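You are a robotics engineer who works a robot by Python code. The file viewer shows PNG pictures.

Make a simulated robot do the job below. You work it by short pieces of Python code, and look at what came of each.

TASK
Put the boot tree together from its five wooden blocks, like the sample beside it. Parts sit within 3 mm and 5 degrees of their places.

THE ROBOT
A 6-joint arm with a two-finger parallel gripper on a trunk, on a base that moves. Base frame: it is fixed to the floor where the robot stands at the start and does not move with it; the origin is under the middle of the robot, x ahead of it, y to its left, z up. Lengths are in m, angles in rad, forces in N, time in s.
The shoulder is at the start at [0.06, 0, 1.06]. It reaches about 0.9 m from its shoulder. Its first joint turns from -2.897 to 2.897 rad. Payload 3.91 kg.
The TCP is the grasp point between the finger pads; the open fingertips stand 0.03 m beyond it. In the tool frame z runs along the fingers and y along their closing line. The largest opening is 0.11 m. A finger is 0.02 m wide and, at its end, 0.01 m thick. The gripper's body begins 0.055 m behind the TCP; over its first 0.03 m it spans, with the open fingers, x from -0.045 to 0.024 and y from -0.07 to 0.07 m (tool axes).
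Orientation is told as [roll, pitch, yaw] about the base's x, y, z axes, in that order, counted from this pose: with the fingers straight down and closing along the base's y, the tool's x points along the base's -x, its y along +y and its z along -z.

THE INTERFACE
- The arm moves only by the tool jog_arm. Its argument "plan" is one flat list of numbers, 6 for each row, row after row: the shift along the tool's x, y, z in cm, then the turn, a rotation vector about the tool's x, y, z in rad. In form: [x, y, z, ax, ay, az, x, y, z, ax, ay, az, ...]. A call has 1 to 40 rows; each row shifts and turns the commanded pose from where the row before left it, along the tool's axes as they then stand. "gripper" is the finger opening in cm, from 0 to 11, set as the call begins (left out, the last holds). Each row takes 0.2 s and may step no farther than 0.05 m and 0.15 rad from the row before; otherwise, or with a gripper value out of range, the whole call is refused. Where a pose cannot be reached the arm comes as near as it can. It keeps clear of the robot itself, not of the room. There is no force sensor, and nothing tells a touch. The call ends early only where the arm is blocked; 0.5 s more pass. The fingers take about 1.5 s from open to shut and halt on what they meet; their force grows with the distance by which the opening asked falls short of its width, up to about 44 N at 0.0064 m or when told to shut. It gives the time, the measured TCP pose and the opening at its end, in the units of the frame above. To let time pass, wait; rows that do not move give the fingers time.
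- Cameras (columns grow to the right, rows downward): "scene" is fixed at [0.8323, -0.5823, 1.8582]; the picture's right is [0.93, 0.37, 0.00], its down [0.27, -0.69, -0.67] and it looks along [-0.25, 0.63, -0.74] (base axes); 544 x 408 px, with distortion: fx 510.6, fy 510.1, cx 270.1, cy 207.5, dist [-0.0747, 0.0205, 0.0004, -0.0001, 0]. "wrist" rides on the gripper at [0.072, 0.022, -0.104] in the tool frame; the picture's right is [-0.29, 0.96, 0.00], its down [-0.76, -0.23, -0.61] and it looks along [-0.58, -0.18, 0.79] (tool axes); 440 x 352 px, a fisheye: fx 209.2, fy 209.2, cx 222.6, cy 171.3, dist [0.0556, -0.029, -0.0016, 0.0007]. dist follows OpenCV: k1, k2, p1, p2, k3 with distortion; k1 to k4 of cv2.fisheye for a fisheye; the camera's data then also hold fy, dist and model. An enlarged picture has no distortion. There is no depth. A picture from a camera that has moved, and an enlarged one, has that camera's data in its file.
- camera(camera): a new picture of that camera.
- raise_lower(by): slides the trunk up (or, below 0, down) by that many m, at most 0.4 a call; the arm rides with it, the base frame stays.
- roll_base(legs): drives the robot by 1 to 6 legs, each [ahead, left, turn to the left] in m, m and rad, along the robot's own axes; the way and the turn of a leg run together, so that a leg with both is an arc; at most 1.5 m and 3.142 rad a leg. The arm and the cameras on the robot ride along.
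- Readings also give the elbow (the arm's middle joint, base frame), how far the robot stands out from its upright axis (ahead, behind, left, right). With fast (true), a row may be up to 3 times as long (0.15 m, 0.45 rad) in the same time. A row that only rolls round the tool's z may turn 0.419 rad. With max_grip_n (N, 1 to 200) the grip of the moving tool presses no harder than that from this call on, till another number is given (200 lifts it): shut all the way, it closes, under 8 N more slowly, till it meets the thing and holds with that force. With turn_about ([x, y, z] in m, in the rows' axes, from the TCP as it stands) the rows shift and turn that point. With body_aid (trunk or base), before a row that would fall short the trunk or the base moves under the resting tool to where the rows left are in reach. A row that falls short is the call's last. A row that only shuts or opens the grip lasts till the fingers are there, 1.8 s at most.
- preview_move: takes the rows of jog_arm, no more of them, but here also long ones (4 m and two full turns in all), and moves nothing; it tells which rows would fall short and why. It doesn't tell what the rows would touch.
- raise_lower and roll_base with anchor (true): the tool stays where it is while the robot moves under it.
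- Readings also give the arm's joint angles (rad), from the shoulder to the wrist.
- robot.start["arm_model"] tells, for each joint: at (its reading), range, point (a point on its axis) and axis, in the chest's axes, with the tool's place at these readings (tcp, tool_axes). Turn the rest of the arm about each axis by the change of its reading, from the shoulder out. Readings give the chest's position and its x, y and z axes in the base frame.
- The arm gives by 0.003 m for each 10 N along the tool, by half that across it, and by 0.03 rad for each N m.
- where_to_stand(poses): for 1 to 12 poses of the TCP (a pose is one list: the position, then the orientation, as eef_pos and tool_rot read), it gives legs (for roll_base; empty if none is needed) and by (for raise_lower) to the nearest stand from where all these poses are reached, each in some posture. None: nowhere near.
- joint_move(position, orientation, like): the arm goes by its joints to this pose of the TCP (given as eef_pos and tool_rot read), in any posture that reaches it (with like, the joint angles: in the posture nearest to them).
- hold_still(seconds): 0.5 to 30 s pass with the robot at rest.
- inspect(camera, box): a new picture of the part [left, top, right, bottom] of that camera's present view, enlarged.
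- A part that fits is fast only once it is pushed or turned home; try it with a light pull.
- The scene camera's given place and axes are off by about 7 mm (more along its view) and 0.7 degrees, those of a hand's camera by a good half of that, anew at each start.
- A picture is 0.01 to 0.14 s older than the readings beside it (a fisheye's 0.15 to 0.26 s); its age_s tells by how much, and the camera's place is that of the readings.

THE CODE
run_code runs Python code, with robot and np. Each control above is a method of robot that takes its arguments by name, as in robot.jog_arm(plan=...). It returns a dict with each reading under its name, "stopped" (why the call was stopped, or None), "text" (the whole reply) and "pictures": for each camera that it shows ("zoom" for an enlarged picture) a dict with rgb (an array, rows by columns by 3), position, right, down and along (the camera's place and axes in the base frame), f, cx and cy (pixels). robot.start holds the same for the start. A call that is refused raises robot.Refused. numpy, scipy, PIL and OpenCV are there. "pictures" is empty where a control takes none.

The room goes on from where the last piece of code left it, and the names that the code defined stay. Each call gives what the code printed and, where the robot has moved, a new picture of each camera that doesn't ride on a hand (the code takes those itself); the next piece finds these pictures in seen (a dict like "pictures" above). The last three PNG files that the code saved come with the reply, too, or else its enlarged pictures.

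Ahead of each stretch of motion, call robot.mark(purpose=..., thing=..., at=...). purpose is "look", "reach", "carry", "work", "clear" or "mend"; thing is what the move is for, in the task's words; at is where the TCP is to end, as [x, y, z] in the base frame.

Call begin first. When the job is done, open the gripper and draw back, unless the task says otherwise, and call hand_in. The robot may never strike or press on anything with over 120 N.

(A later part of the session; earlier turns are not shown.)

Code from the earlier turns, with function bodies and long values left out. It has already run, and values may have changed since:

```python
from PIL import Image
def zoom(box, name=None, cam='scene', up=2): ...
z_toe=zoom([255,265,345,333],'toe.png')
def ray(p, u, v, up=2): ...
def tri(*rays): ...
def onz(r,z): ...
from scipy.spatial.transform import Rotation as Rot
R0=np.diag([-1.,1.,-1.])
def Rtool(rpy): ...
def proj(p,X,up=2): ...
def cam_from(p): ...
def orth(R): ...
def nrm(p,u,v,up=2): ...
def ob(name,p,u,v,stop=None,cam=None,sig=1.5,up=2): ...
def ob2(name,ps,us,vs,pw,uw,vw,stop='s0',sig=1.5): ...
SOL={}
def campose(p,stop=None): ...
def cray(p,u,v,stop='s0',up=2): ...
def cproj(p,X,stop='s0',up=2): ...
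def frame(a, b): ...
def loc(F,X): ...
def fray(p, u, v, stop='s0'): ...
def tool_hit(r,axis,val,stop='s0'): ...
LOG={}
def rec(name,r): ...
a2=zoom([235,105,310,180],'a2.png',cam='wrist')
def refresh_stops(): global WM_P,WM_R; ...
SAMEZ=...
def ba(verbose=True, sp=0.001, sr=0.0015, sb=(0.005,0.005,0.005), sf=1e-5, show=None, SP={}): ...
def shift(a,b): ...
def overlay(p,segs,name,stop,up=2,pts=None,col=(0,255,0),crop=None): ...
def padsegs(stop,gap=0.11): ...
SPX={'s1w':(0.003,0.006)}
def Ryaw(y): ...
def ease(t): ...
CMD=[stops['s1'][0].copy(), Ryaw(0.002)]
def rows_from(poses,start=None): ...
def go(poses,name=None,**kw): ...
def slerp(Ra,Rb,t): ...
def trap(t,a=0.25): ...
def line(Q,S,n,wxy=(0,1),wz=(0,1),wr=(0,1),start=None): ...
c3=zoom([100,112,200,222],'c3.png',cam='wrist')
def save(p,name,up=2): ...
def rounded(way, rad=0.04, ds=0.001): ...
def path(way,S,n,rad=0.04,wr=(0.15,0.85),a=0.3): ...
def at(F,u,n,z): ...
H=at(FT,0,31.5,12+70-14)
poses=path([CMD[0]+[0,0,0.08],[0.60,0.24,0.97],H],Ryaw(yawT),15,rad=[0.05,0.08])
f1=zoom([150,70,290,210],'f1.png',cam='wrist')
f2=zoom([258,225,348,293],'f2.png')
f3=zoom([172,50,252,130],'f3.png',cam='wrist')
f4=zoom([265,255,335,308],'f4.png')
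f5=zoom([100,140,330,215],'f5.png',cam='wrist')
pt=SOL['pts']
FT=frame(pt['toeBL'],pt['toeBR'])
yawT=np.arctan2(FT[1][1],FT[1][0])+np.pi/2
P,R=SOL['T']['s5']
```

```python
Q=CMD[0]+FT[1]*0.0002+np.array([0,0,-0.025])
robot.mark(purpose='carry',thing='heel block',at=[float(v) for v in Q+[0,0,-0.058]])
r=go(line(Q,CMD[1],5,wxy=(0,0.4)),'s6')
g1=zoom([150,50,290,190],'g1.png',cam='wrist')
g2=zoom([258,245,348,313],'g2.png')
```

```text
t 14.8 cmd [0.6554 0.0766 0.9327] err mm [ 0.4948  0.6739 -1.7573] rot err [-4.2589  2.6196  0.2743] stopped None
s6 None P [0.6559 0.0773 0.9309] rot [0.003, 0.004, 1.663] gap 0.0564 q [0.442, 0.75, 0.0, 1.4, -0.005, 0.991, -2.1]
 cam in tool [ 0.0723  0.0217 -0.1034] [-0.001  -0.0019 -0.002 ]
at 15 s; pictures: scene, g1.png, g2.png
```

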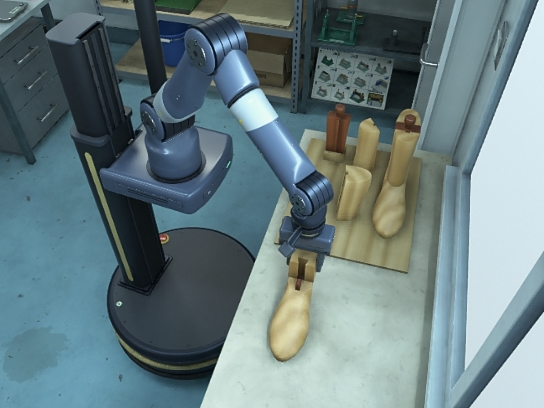

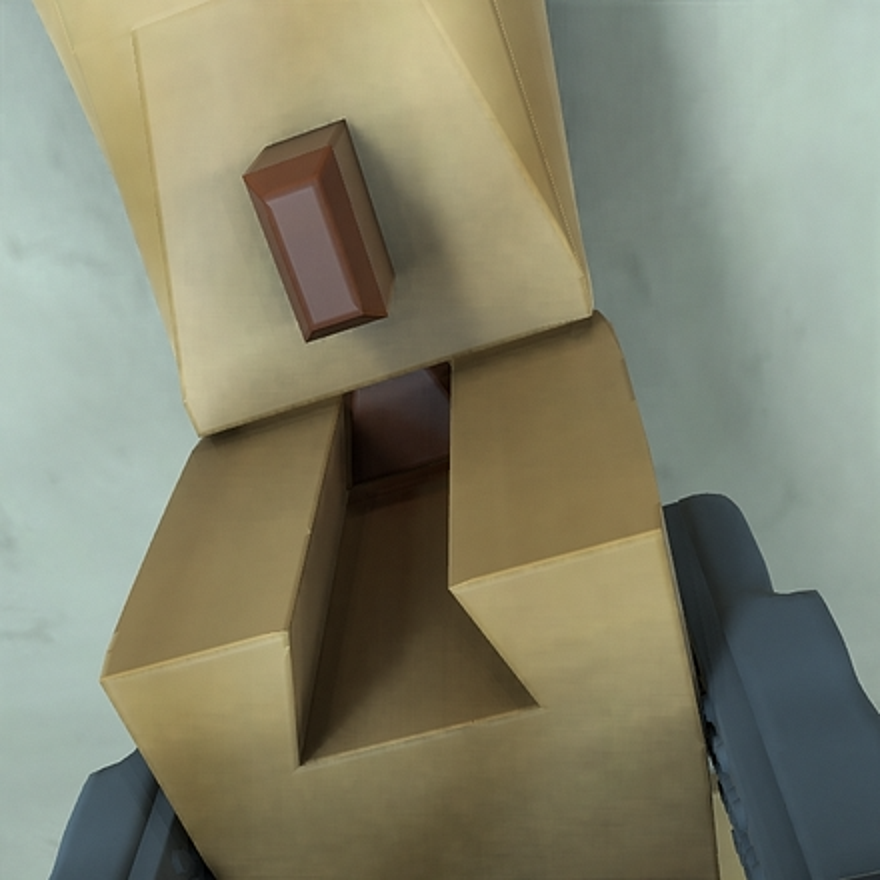

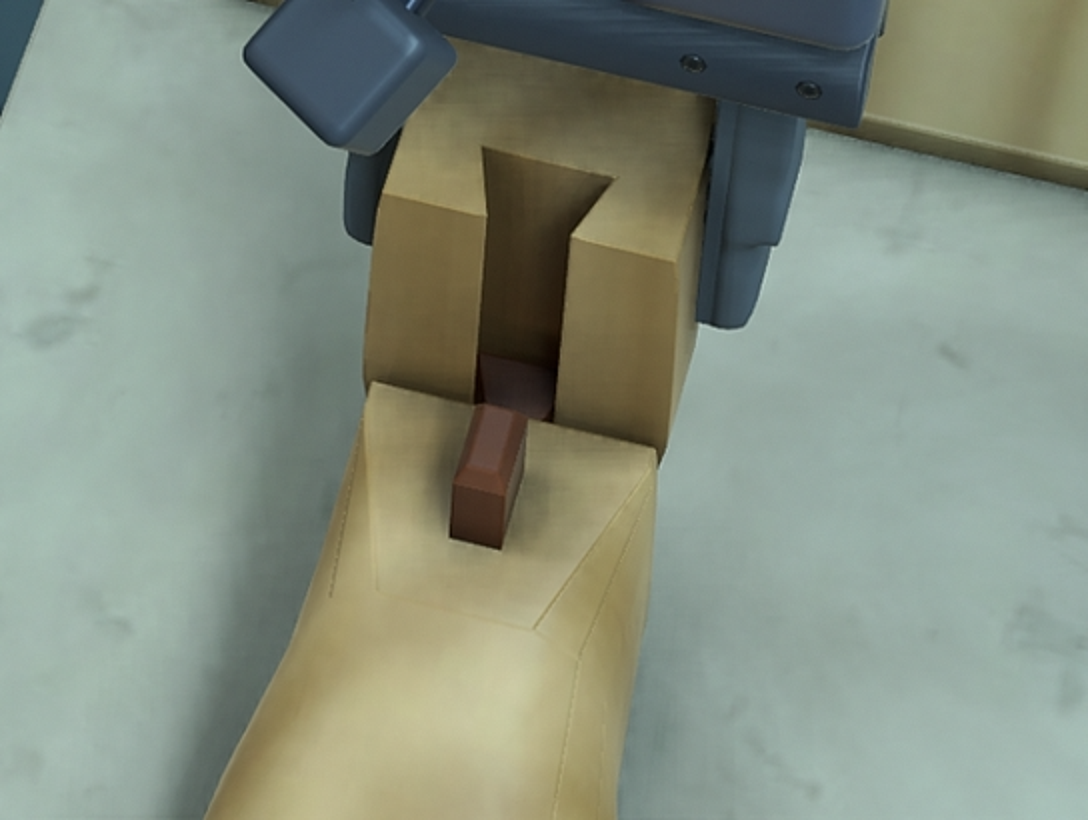

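```python
Q=CMD[0]-FT[2]*0.0005+np.array([0,0,-0.0583])
r=go(line(Q,CMD[1],7),'s7')
h1=zoom([130,20,300,190],'h1.png',cam='wrist')
h2=zoom([258,245,348,313],'h2.png')
```

```text
t 16.5 cmd [0.6555 0.0761 0.8744] err mm [0.0483 0.2718 0.6427] rot err [-4.2589  2.6196  0.2743] stopped None
s7 None P [0.6555 0.0764 0.875 ] rot [0.003, 0.004, 1.663] gap 0.0564 q [0.445, 0.855, 0.0, 1.421, -0.005, 0.866, -2.101]
 cam in tool [ 0.0736  0.0222 -0.1031] [-0.0003 -0.002  -0.0008]
at 17 s; pictures: scene, h1.png, h2.png
```

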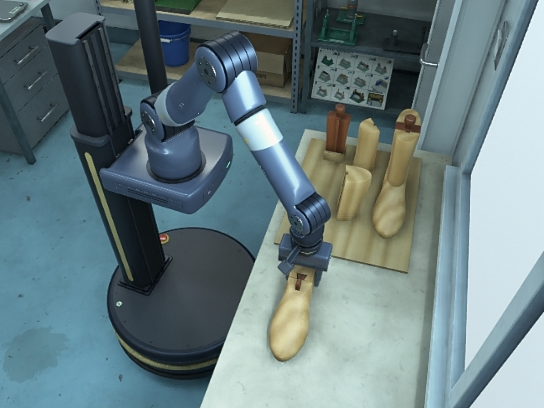

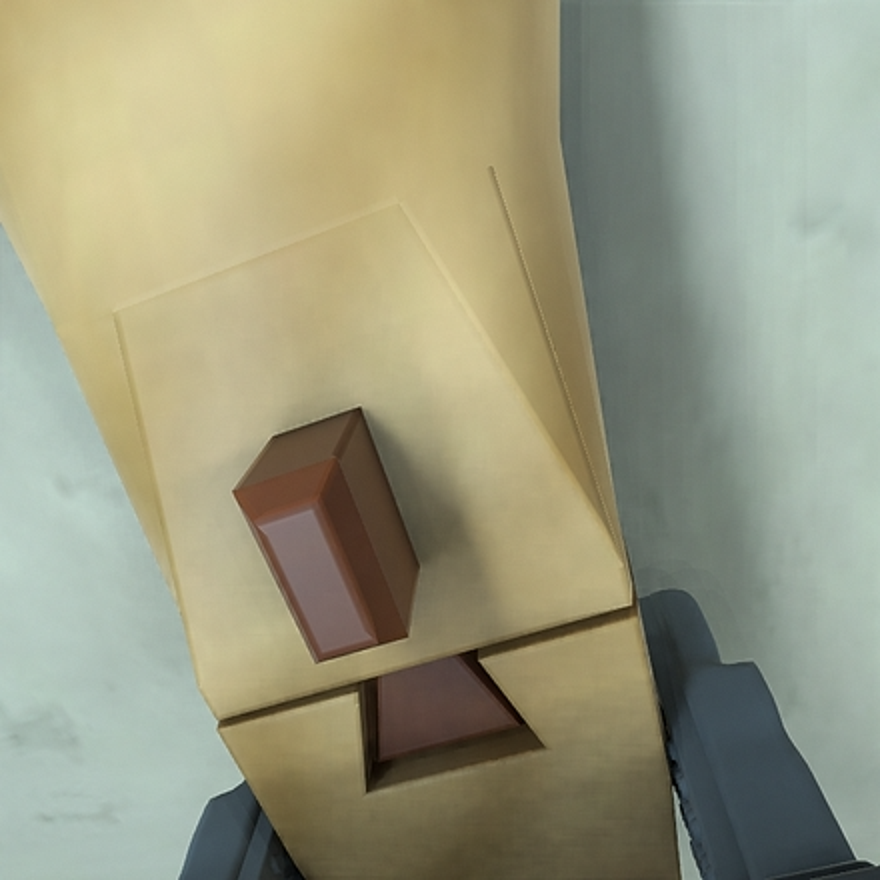

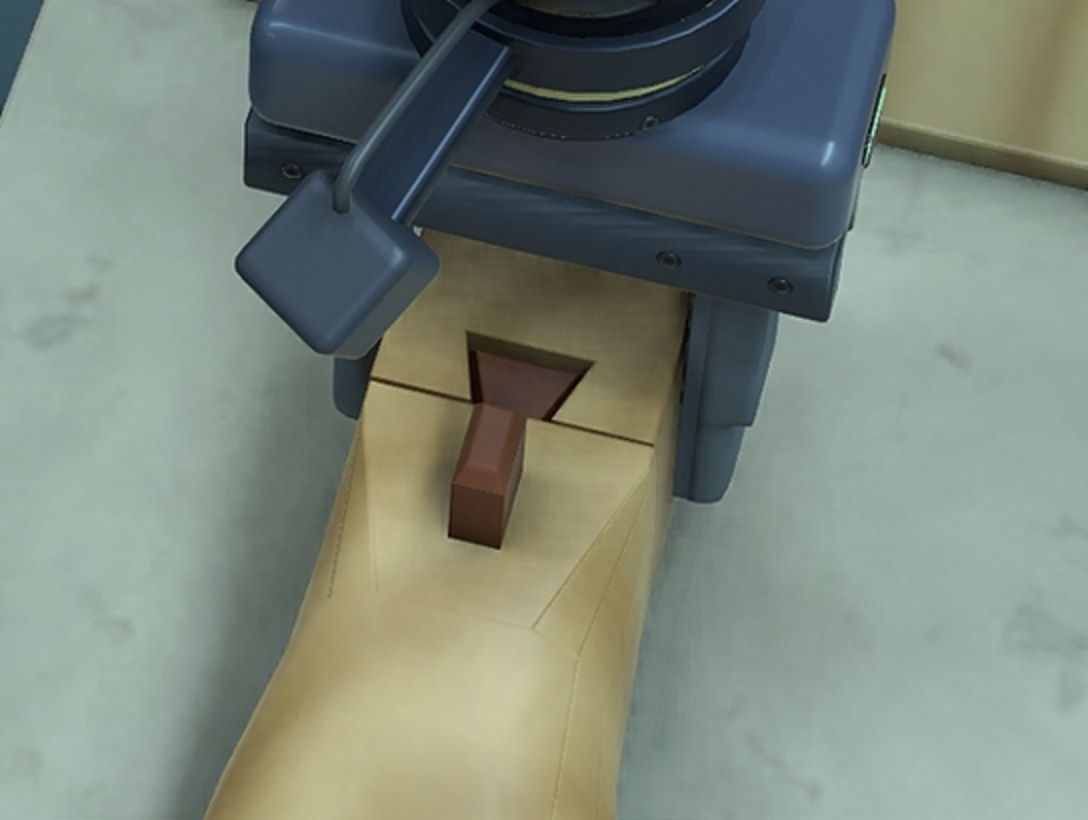

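```python
FC=frame(pt['calfF'],pt['calfN']); print(FC)
def onplane(r,X0,N):
    o,d=r; return o+d*((X0-o)@N)/(d@N)
Nf=FC[2]*1.0+np.array([0,0,-7/150]); 
for u,v in [(212,614),(199,606),(188,545),(178,480),(168,405),(157,320),(148,280),(127,209),(546,452),(551,438),(520,385),(470,300),(420,215),(398,180),(355,83)]:
    print((u,v),loc(FC,onplane(cray(a2,u,v,'s1w'),FC[0],Nf)))
for u,v in [(175,736),(188,688),(260,592),(330,490),(400,400),(470,305),(515,245),(605,101)]:
    print((u,v),loc(FC,onplane(cray(c3,u,v,'s2'),FC[0],Nf)))
for n,(u,v) in dict(FR=(218,728),FL=(636,606),GFR=(358,690),GFL=(478,657),GBR=(365,792),GBL=(546,746),tBR=(219,722),tBL=(632,600),tTFL=(361,406),tTFR=(273,437)).items():
    print(n,loc(FT,onz(cray(h1,u,v,'s7'),FT[0][2])))
for n,(u,v) in dict(FR=(654,442),FL=(369,376),GBR=(595,362),GBL=(467,331),tTFL=(448,536),tTFR=(500,548)).items():
    print(n,loc(FT,onz(cray(h2,u,v),FT[0][2])))
```

```text
(array([0.6737, 0.3247, 0.978 ]), array([ 0.2579, -0.9662,  0.    ]), array([0.9662, 0.2579, 0.    ]))
(212, 614) [29.1684  0.006   0.1275]
(199, 606) [31.0463 -0.1674 -3.5865]
(188, 545) [ 30.5687  -1.0078 -21.5949]
(178, 480) [ 29.7069  -1.961  -42.0215]
(168, 405) [ 28.3316  -3.1468 -67.4312]
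(157, 320) [ 26.5408  -4.6304 -99.2226]
(148, 280) [  26.4097   -5.4257 -116.2643]
(127, 209) [  27.2469   -7.0144 -150.308 ]
(546, 452) [-29.6874  -0.0008  -0.0177]
(551, 438) [-31.2781  -0.1337  -2.8645]
(520, 385) [-30.5102  -0.9485 -20.326 ]
(470, 300) [-29.1043  -2.3971 -51.3661]
(420, 215) [-27.4998  -4.0502 -86.7889]
(398, 180) [ -26.5338   -4.8134 -103.145 ]
(355, 83) [ -26.8218   -6.9984 -149.9665]
(175, 736) [29.0305 -0.0017 -0.0363]
(188, 688) [31.0266 -0.2021 -4.3314]
(260, 592) [ 30.2027  -0.8801 -18.8585]
(330, 490) [ 29.9781  -1.6912 -36.2407]
(400, 400) [ 28.6073  -2.6165 -56.0685]
(470, 305) [ 27.4431  -3.7684 -80.7514]
(515, 245) [ 26.431   -4.6483 -99.6073]
(605, 101) [  26.961    -7.031  -150.6646]
FR [27.1735  0.6042  0.    ]
FL [-27.5302  -0.4318   0.    ]
GFR [7.7868 0.6144 0.    ]
GFL [-7.908   0.5671  0.    ]
GBR [12.8863 15.7085  0.    ]
GBL [-12.5637  15.5597   0.    ]
tBR [26.6205 -0.1796  0.    ]
tBL [-27.2271  -1.3064   0.    ]
tTFL [ -4.9761 -30.0384   0.    ]
tTFR [  4.8671 -29.904    0.    ]
FR [26.6995  1.3883  0.    ]
FL [-28.3754   0.912    0.    ]
GBR [11.8965 15.928   0.    ]
GBL [-13.1188  16.074    0.    ]
tTFL [ -5.222  -29.5099   0.    ]
tTFR [  4.6497 -29.3676   0.    ]
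at 17 s; pictures: none, as the robot has not moved
```

```python
yawC=np.arctan2(FC[2][1],FC[2][0])
preC=at(FC,0,4,50)
poses=path([CMD[0]+[0,0,0.135],[preC[0]-0.005,preC[1]-0.06,1.055],preC],Ryaw(yawC),18,rad=[0.075,0.05],wr=(0.27,1.0))
for Q,S in poses: print(Q,Rot.from_matrix(S@R0).as_euler('xyz')[2])
poses=[(CMD[0].copy(),CMD[1].copy())]+poses
print(robot.preview_move(plan=rows_from(poses))['text'])
robot.mark(purpose='clear',thing='heel block',at=[float(v) for v in CMD[0]])
r=go(poses[:1],None,gripper=8.4); print(r['finger_gap'])
robot.mark(purpose='reach',thing='calf block',at=[float(v) for v in preC])
r=go(poses[1:]+poses[-1:],'s8')
Image.fromarray(LOG['s8']['w']['rgb']).resize((880,704),Image.BICUBIC).save('w.png')
i1=zoom([160,85,290,215],'i1.png',cam='wrist')
i2=zoom([258,245,348,313],'i2.png')
```

```text
[0.6555 0.0761 0.8771] 1.6627196733498932
[0.6555 0.0761 0.8853] 1.6627196733498932
[0.6555 0.0761 0.899 ] 1.6627196733498932
[0.6555 0.0761 0.9181] 1.6627196733498932
[0.6555 0.0764 0.9427] 1.6622952970049054
[0.6559 0.0816 0.9713] 1.6345809234546798
[0.6572 0.0959 0.9969] 1.5635628412322267
[0.6593 0.1186 1.0154] 1.449241050337546
[0.6617 0.1459 1.0261] 1.307443597586695
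[0.6643 0.1745 1.0331] 1.1651909145984272
[0.6669 0.2031 1.0399] 1.0229382316101594
[0.6695 0.2319 1.0461] 0.8806855486218922
[0.672  0.2608 1.0473] 0.7384328656336245
[0.6741 0.285  1.0436] 0.5961801826453569
[0.6757 0.3032 1.0379] 0.4556861715255402
[0.6767 0.3157 1.0325] 0.34742689984497116
[0.6773 0.3232 1.0291] 0.2824713368366297
[0.6775 0.3257 1.028 ] 0.26081948250051595
every row is in reach
t 17.3 cmd [0.6555 0.0761 0.8744] err mm [-0.0517 -2.0282  0.4427] rot err [-4.2589  2.6196  0.2743] stopped None
0.0835
t 21.4 cmd [0.6775 0.3257 1.028 ] err mm [ 1.2696 -0.8847 -0.6025] rot err [-2.8985 -0.7739  0.1805] stopped None
s8 None P [0.6788 0.3248 1.0274] rot [-0.003, 0.0, 0.261] gap 0.0835 q [-0.079, 0.559, 0.0, 1.391, -0.002, 1.19, -0.176]
 cam in tool [ 0.0734  0.0231 -0.1031] [-0.0018  0.0004  0.0003]
at 21 s; pictures: scene, w.png, i1.png, i2.png
```

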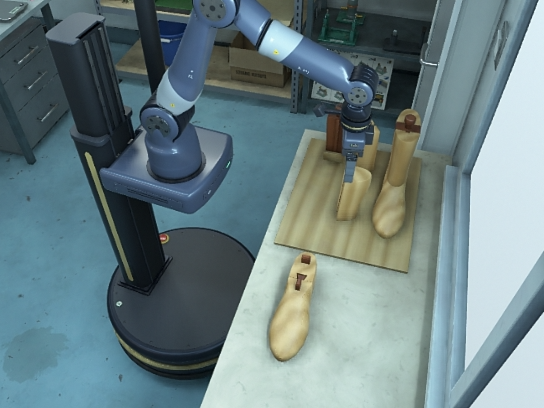

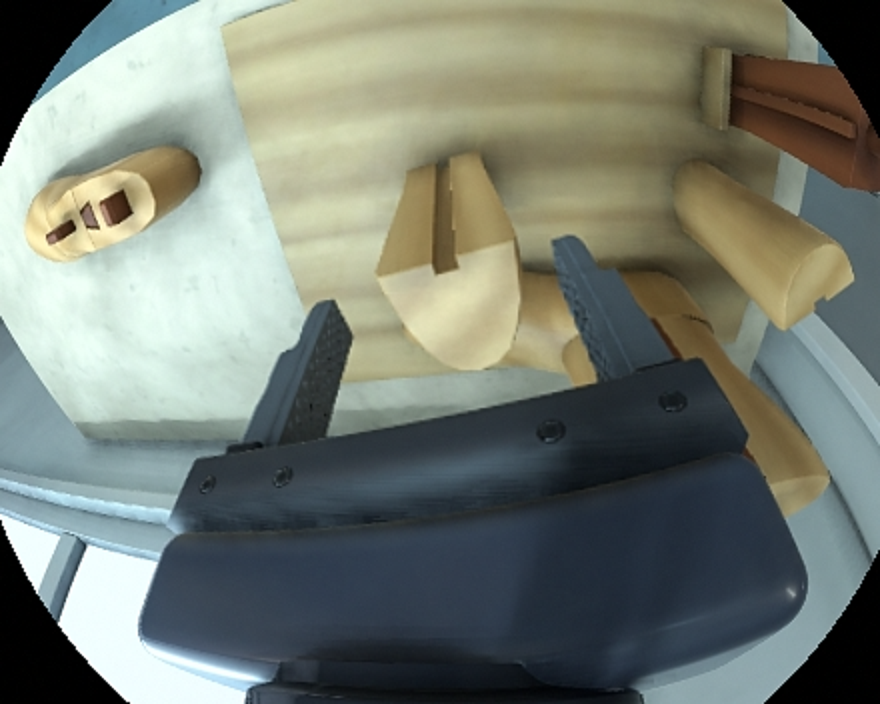

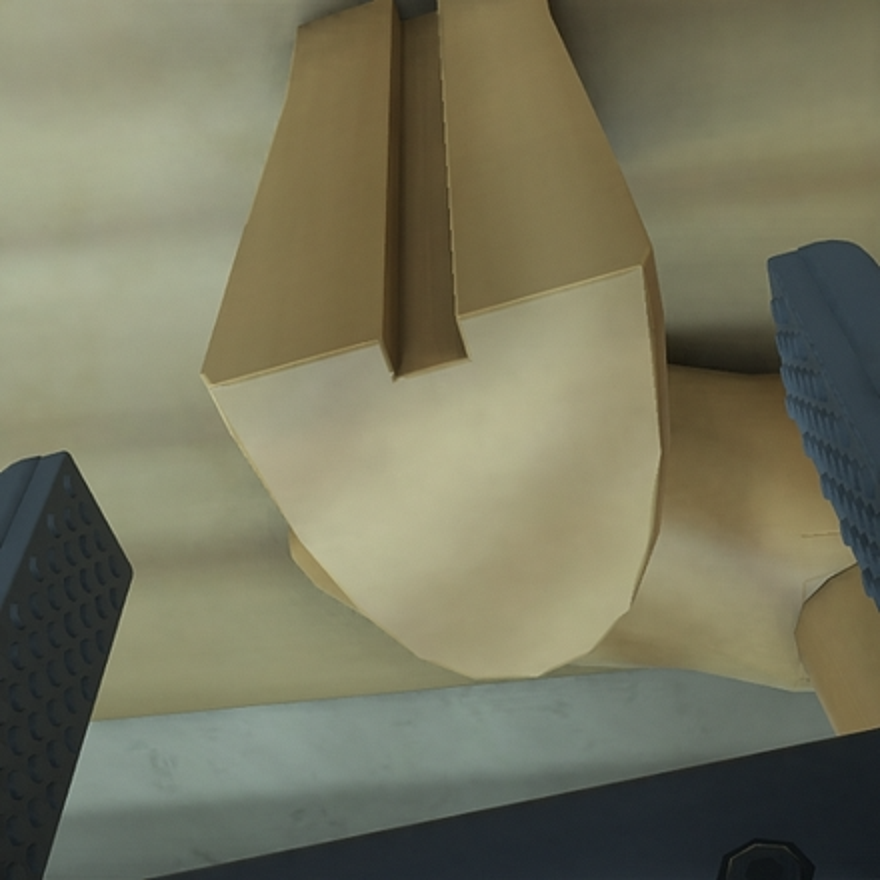

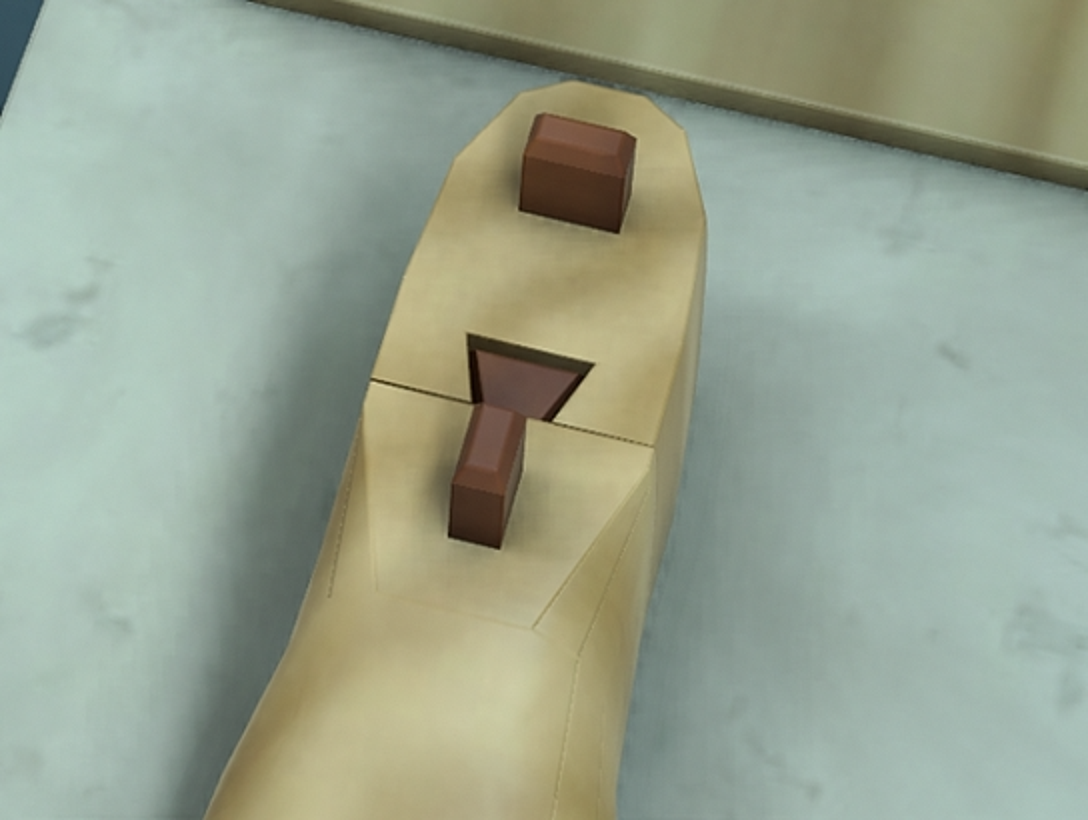

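```python
i3=zoom([15,72,95,140],'i3.png',cam='wrist')
i4=zoom([183,68,265,150],'i4.png',cam='wrist')
i5=zoom([335,78,435,170],'i5.png',cam='wrist')
```

```text
at 21 s; pictures: i3.png, i4.png, i5.png
```

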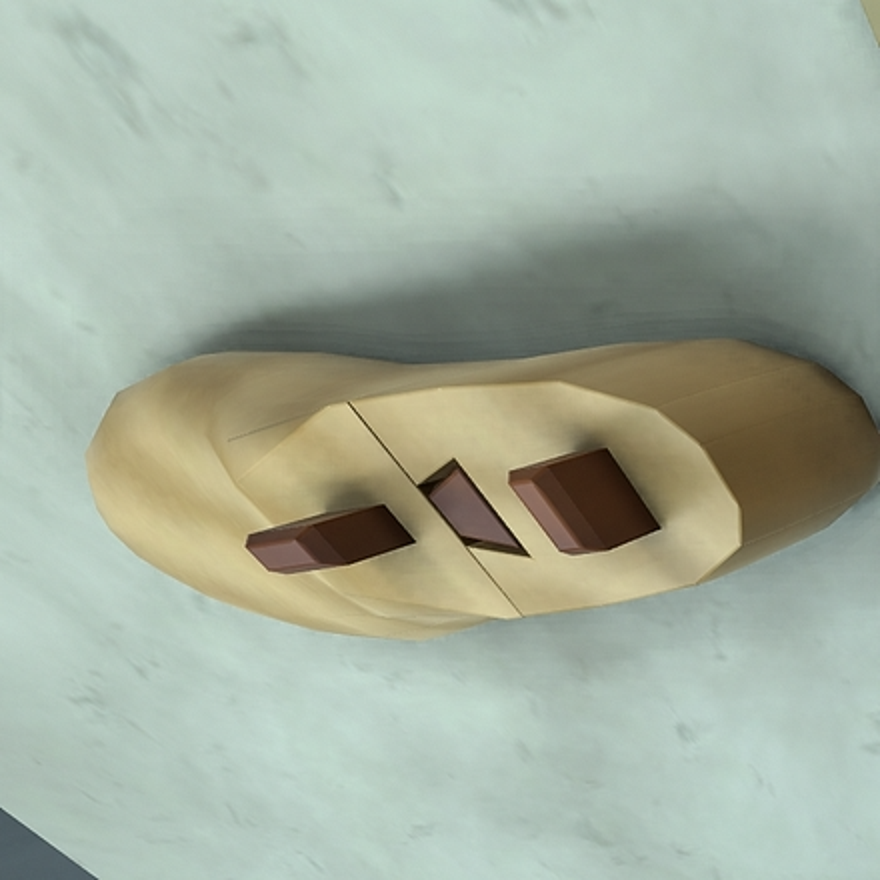

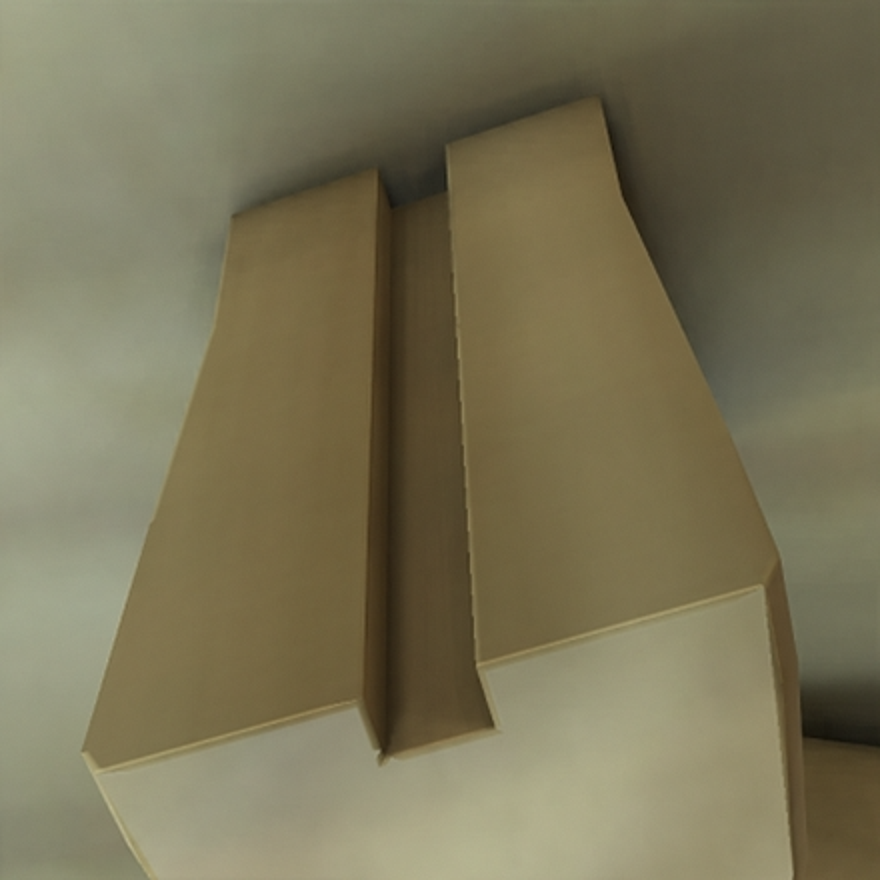

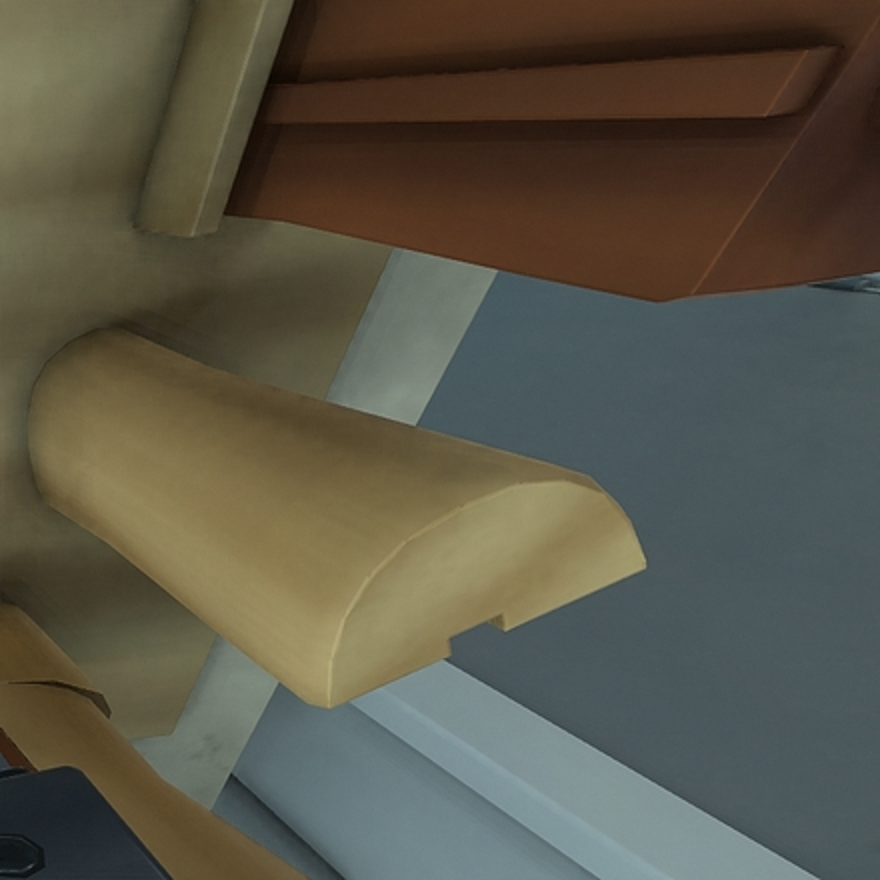

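```python
for n,u,v in [('fSL',370,379),('fSR',654,447),('fGBL',467,333),('fGBR',595,364)]: ob(n,i2,u,v)
for n,u,v in [('fSL',348,402),('fSR',523,617),('fGBL',454,458),('fGBR',532,558)]: ob(n,i3,u,v,'s8')
for n,u,v in [('calfN',98,774),('calfF',763,585),('calfG2',497,729),('calfG3',381,767),('calfNb',231,216),('calfFb',601,96)]: ob(n,i4,u,v,'s8',sig=2.5)
for n,u,v in [('shinN',331,708),('shinF',647,568),('shinG1',504,631),('shinG4',450,657),('keyFR',689,296)]: ob(n,i5,u,v,'s8',sig=2.5)
SAMEZ[3]+=['fSL','fSR','fGBL','fGBR']; SAMEZ[4]+=['calfFb']
import time; t0=time.time()
ba(SP=SPX,show=['fSL','fSR','calfN','calfF','shinN','shinF']); print(time.time()-t0)
pt=SOL['pts']; FT=frame(pt['fSL'],pt['fSR']); yawT=np.arctan2(FT[1][1],FT[1][0])+np.pi/2; print(FT,yawT)
for n,(u,v) in dict(fHFL=(519,210),fHFR=(619,233),fTFL=(448,537),fTFR=(500,549),fGBL=(467,333),fGBR=(595,364),back1=(575,80),back2=(645,96)).items(): print(n,loc(FT,onz(cray(i2,u,v),FT[0][2])))
for n,(u,v) in dict(fHBL=(608,448),fHBR=(661,528),fTBL=(385,504),fTBR=(416,541)).items(): print(n,loc(FT,onz(cray(i3,u,v,'s8'),FT[0][2])))
FC=frame(pt['calfF'],pt['calfN']); yawC=np.arctan2(FC[2][1],FC[2][0])
for n in ('calfN','calfF','calfG2','calfG3','calfNb','calfFb'): print(n,loc(FC,pt[n]))
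P,R=SOL['T']['s8']; print('tcp',loc(FC,P),Rot.from_matrix(R@R0).as_euler('xyz'),yawC, P,CMD[0])
```

```text
cost 52.550962930559706 scene [ 0.002  -0.0056 -0.0118 -0.0005  0.0001  0.0006] 
wrist [ 0.0052  0.0019 -0.0034  0.0036  0.0011  0.0007] sd [0.0004 0.0003 0.0011 0.0012 0.0014 0.0017] 
g [-0.0002  0.0009  0.0001] base [ 0.0006 -0.0008  0.0012] f [0. 0.] [0. 0.]
s0 [ 0.0246 -0.0339  0.0109 -0.0874 -0.1592  0.1406]
s1 [ 0.3468 -0.1159 -0.2869 -0.0433 -0.0568 -0.0123]
s1w [-1.8511 -7.0243  0.3362 -0.568  -0.2951  0.0262]
s2 [ 0.0517  0.1156 -0.6848 -0.8448  0.7769 -0.2767]
s3 [-0.5265  0.7399  0.9418 -0.6186 -0.2713 -0.0299]
s4 [ 0. -0. -0.  0.  0. -0.]
s5 [ 0.2151 -0.0019  0.5128  0.2578 -0.1114 -0.0493]
s6 [-0. -0. -0. -0. -0.  0.]
s7 [-0.  0.  0. -0. -0.  0.]
s8 [ 0.0179 -0.0109 -0.2328 -0.2775 -0.8916 -0.0914]
calfF [0.666  0.3529 0.9782] [0.5389 0.6397 1.1755]
calfN [0.6813 0.2962 0.9782] [0.5297 0.5837 1.1694]
fSL [0.63   0.0429 0.8895] [0.6593 0.8001 1.2299]
fSR [0.6847 0.048  0.8895] [0.684  0.8036 1.2306]
shinF [0.6781 0.5623 0.9782] [0.7779 1.0897 1.1857]
shinN [0.7139 0.516  0.9782] [0.753  0.9903 1.1849]
  big ('boardNL', 'wrist', 's0') [1.2482 1.5903]
  big ('h2GBL', 'scene', None) [-2.244   0.0174]
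  big ('U+x+y', 'scene', 's3') [-0.4903 -2.0165]
4.313067674636841
(array([0.6573, 0.0455, 0.8895]), array([0.9957, 0.0923, 0.    ]), array([-0.0923,  0.9957,  0.    ])) 1.6632557822256653
fHFL [-9.8969 46.0725  0.    ]
fHFR [ 9.915  46.1497  0.    ]
fTFL [ -4.5824 -30.0512   0.    ]
fTFR [  5.29   -29.9025   0.    ]
fGBL [-12.4596  15.313   -0.    ]
fGBR [12.5547 15.1839  0.    ]
back1 [-6.8967 79.7797  0.    ]
back2 [ 7.2219 79.7836  0.    ]
fHBL [-9.931  55.9641  0.    ]
fHBR [ 9.7604 55.7033  0.    ]
fTBL [ -4.8686 -11.9386   0.    ]
fTBR [  4.674  -11.9893   0.    ]
calfN [29.3593  0.     -0.0227]
calfF [-29.3593   0.       0.0227]
calfG2 [-4.9796  6.0206  0.0569]
calfG3 [5.2948 6.1646 0.1965]
calfNb [  27.133    -7.5467 -149.9163]
calfFb [ -27.1304   -7.2234 -149.9281]
tcp [ 0.5344  4.3197 48.5007] [-0.0027 -0.0006  0.2608] 0.2652021517328678 [0.678  0.3252 1.0267] [0.6775 0.3257 1.028 ]
at 21 s; pictures: none, as the robot has not moved
```

```python
Q=CMD[0]+(at(FC,0,4,-10)-P)
robot.mark(purpose='reach',thing='calf block',at=[float(v) for v in Q])
r=go(line(Q,Ryaw(yawC),5,wxy=(0,0.6),wr=(0,0.6)),'s9')
j1=zoom([140,50,300,210],'j1.png',cam='wrist')
j2=zoom([310,158,400,226],'j2.png')
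```

```text
t 22.9 cmd [0.6771 0.3261 0.9695] err mm [ 0.8181 -0.9166 -0.5018] rot err [-2.896  -0.7831 -2.2022] stopped None
s9 None P [0.6779 0.3252 0.969 ] rot [-0.003, 0.0, 0.263] gap 0.0835 q [-0.08, 0.641, 0.0, 1.463, -0.002, 1.038, -0.178]
 cam in tool [ 0.0735  0.0226 -0.1022] [-0.001   0.0001  0.0019]
at 23 s; pictures: scene, j1.png, j2.png
```

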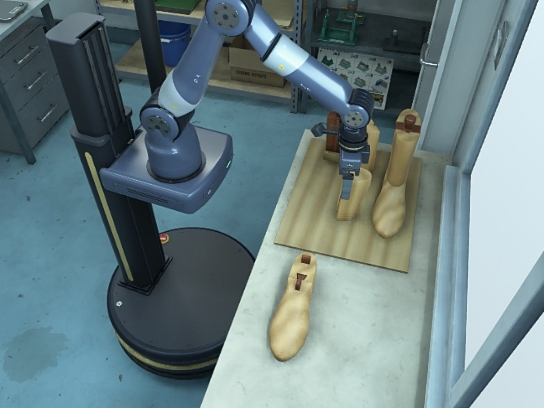

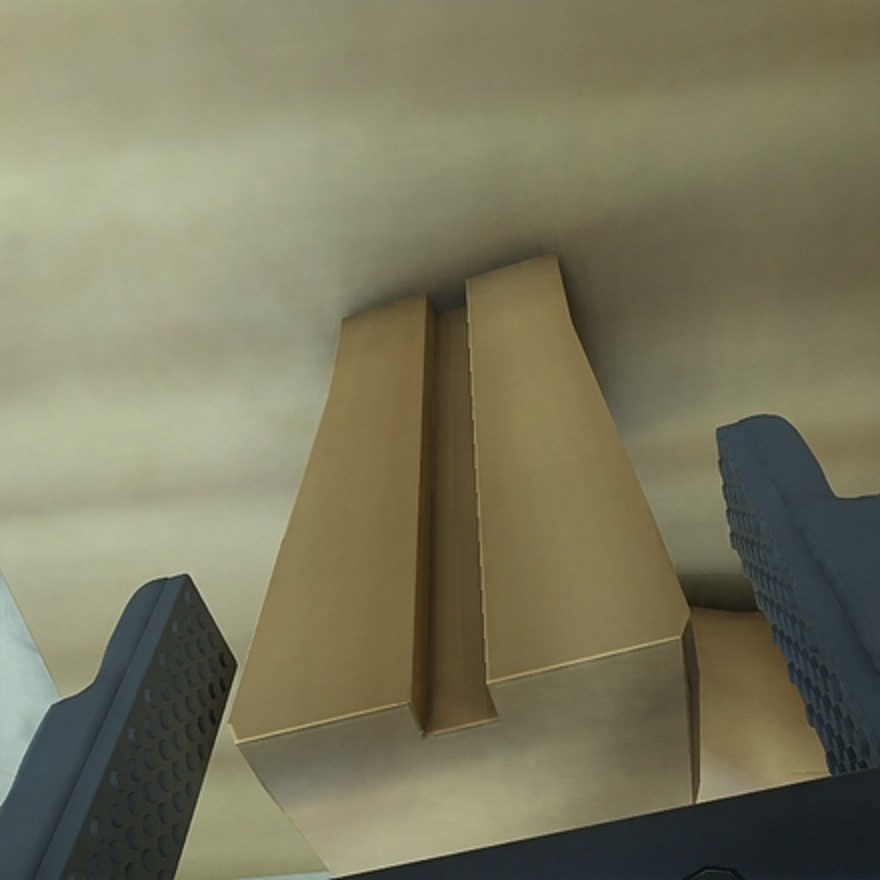

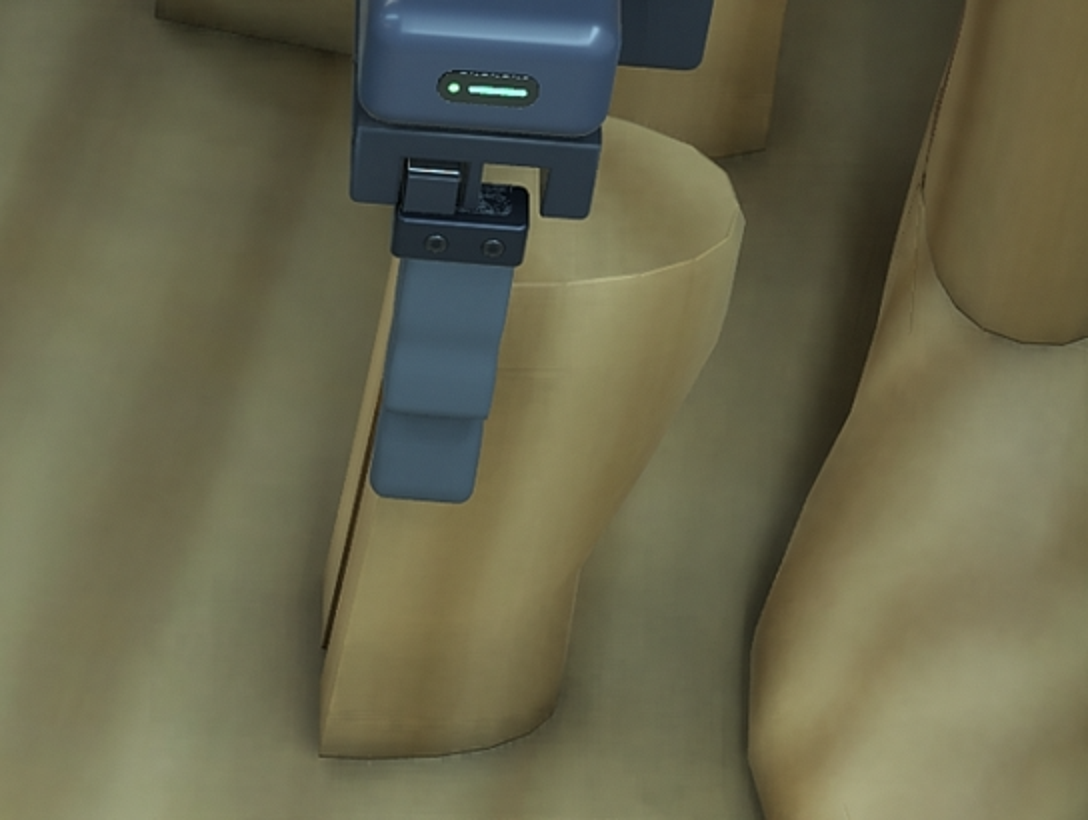

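```python
for n,u,v in [('calfN',237,743),('calfF',682,637),('calfG2',498,719),('calfG3',423,738),('calfNb',342,320),('calfFb',557,255)]: ob(n,j1,u,v,'s9',sig=2)
r=go([(CMD[0],CMD[1])],'s10',gripper=0)
k1=zoom([140,50,300,210],'k1.png',cam='wrist')
k2=zoom([310,158,400,226],'k2.png')
```

```text
t 24.0 cmd [0.6771 0.3261 0.9695] err mm [ 0.3181 -0.2166 -0.3018] rot err [-5.0877 -0.3399 -2.1996] stopped None
s10 None P [0.6774 0.3259 0.9692] rot [-0.005, 0.001, 0.263] gap 0.0621 q [-0.082, 0.639, 0.0, 1.461, -0.003, 1.04, -0.175]
 cam in tool [ 0.0736  0.0228 -0.1043] [-0.0009  0.0003  0.0012]
at 24 s; pictures: scene, k1.png, k2.png
```

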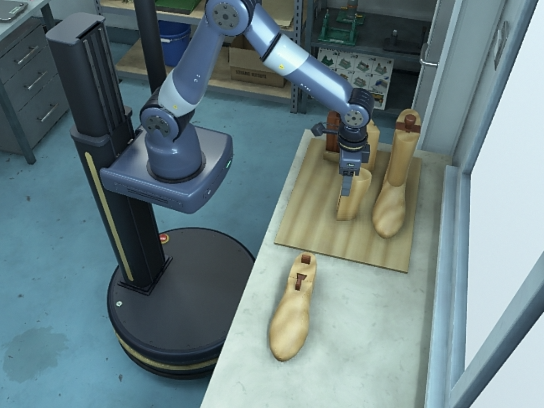

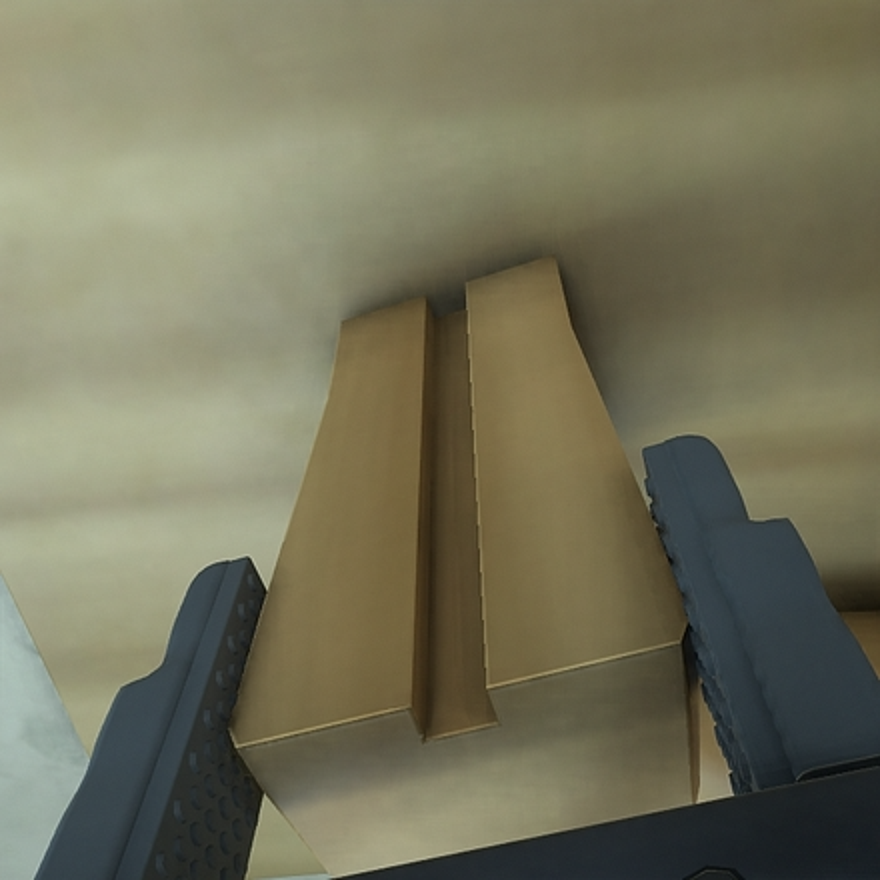

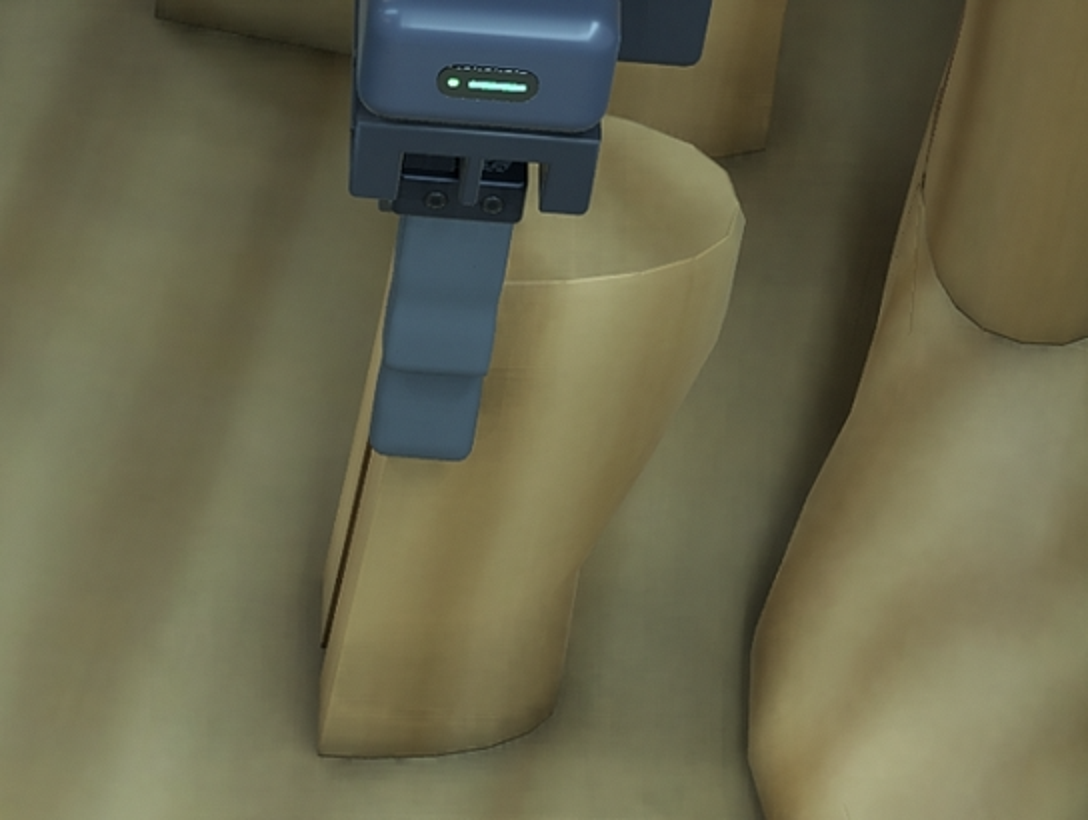

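```python
H=at(FT,0,35,32+140+1)
poses=path([CMD[0]+[0,0,0.095],[0.664,0.19,H[2]+0.012],H],Ryaw(yawT),18,rad=[0.06,0.06],wr=(0.15,0.92))
for Q,S in poses: print(Q,Rot.from_matrix(S@R0).as_euler('xyz')[2])
print(robot.preview_move(plan=rows_from(poses))['text'])
robot.mark(purpose='carry',thing='calf block',at=[float(v) for v in H])
r=go(poses+[poses[-1]],'s11')
l1=zoom([140,50,300,210],'l1.png',cam='wrist')
l2=zoom([262,215,352,290],'l2.png')
l3=zoom([182,55,262,135],'l3.png',cam='wrist')
```

```text
[0.6771 0.3261 0.9719] 0.2652021517328678
[0.6771 0.3261 0.979 ] 0.2652021517328678
[0.6771 0.3261 0.9908] 0.26694881269061205
[0.6771 0.3261 1.0073] 0.29800056305050826
[0.6768 0.3232 1.0284] 0.36786700136027495
[0.6757 0.3114 1.0503] 0.47654812761991205
[0.6736 0.2903 1.0641] 0.6105126564264953
[0.6713 0.2655 1.069 ] 0.7450055501727959
[0.6688 0.2401 1.0708] 0.8794984439190972
[0.6664 0.2147 1.0718] 1.0139913376653977
[0.664  0.1893 1.0718] 1.148484231411699
[0.6617 0.1638 1.0708] 1.2829771251579993
[0.6594 0.1389 1.0689] 1.4174700189043004
[0.6575 0.1178 1.0666] 1.5360678127515304
[0.656  0.1014 1.0648] 1.6160260699282631
[0.6549 0.0897 1.0636] 1.6571696391551258
[0.6543 0.0827 1.0628] 1.663255782225665
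[0.6541 0.0803 1.0625] 1.663255782225665
every row is in reach
t 28.0 cmd [0.6541 0.0803 1.0625] err mm [1.3067 0.1885 0.4727] rot err [-4.1649  1.6289 -3.2598] stopped None
s11 None P [0.6554 0.0805 1.063 ] rot [0.002, 0.004, 1.66] gap 0.0621 q [0.436, 0.572, 0.0, 1.255, -0.003, 1.318, -2.091]
 cam in tool [ 0.0728  0.0228 -0.1042] [-0.0022 -0.0027  0.0009]
at 28 s; pictures: scene, l1.png, l2.png, l3.png
```

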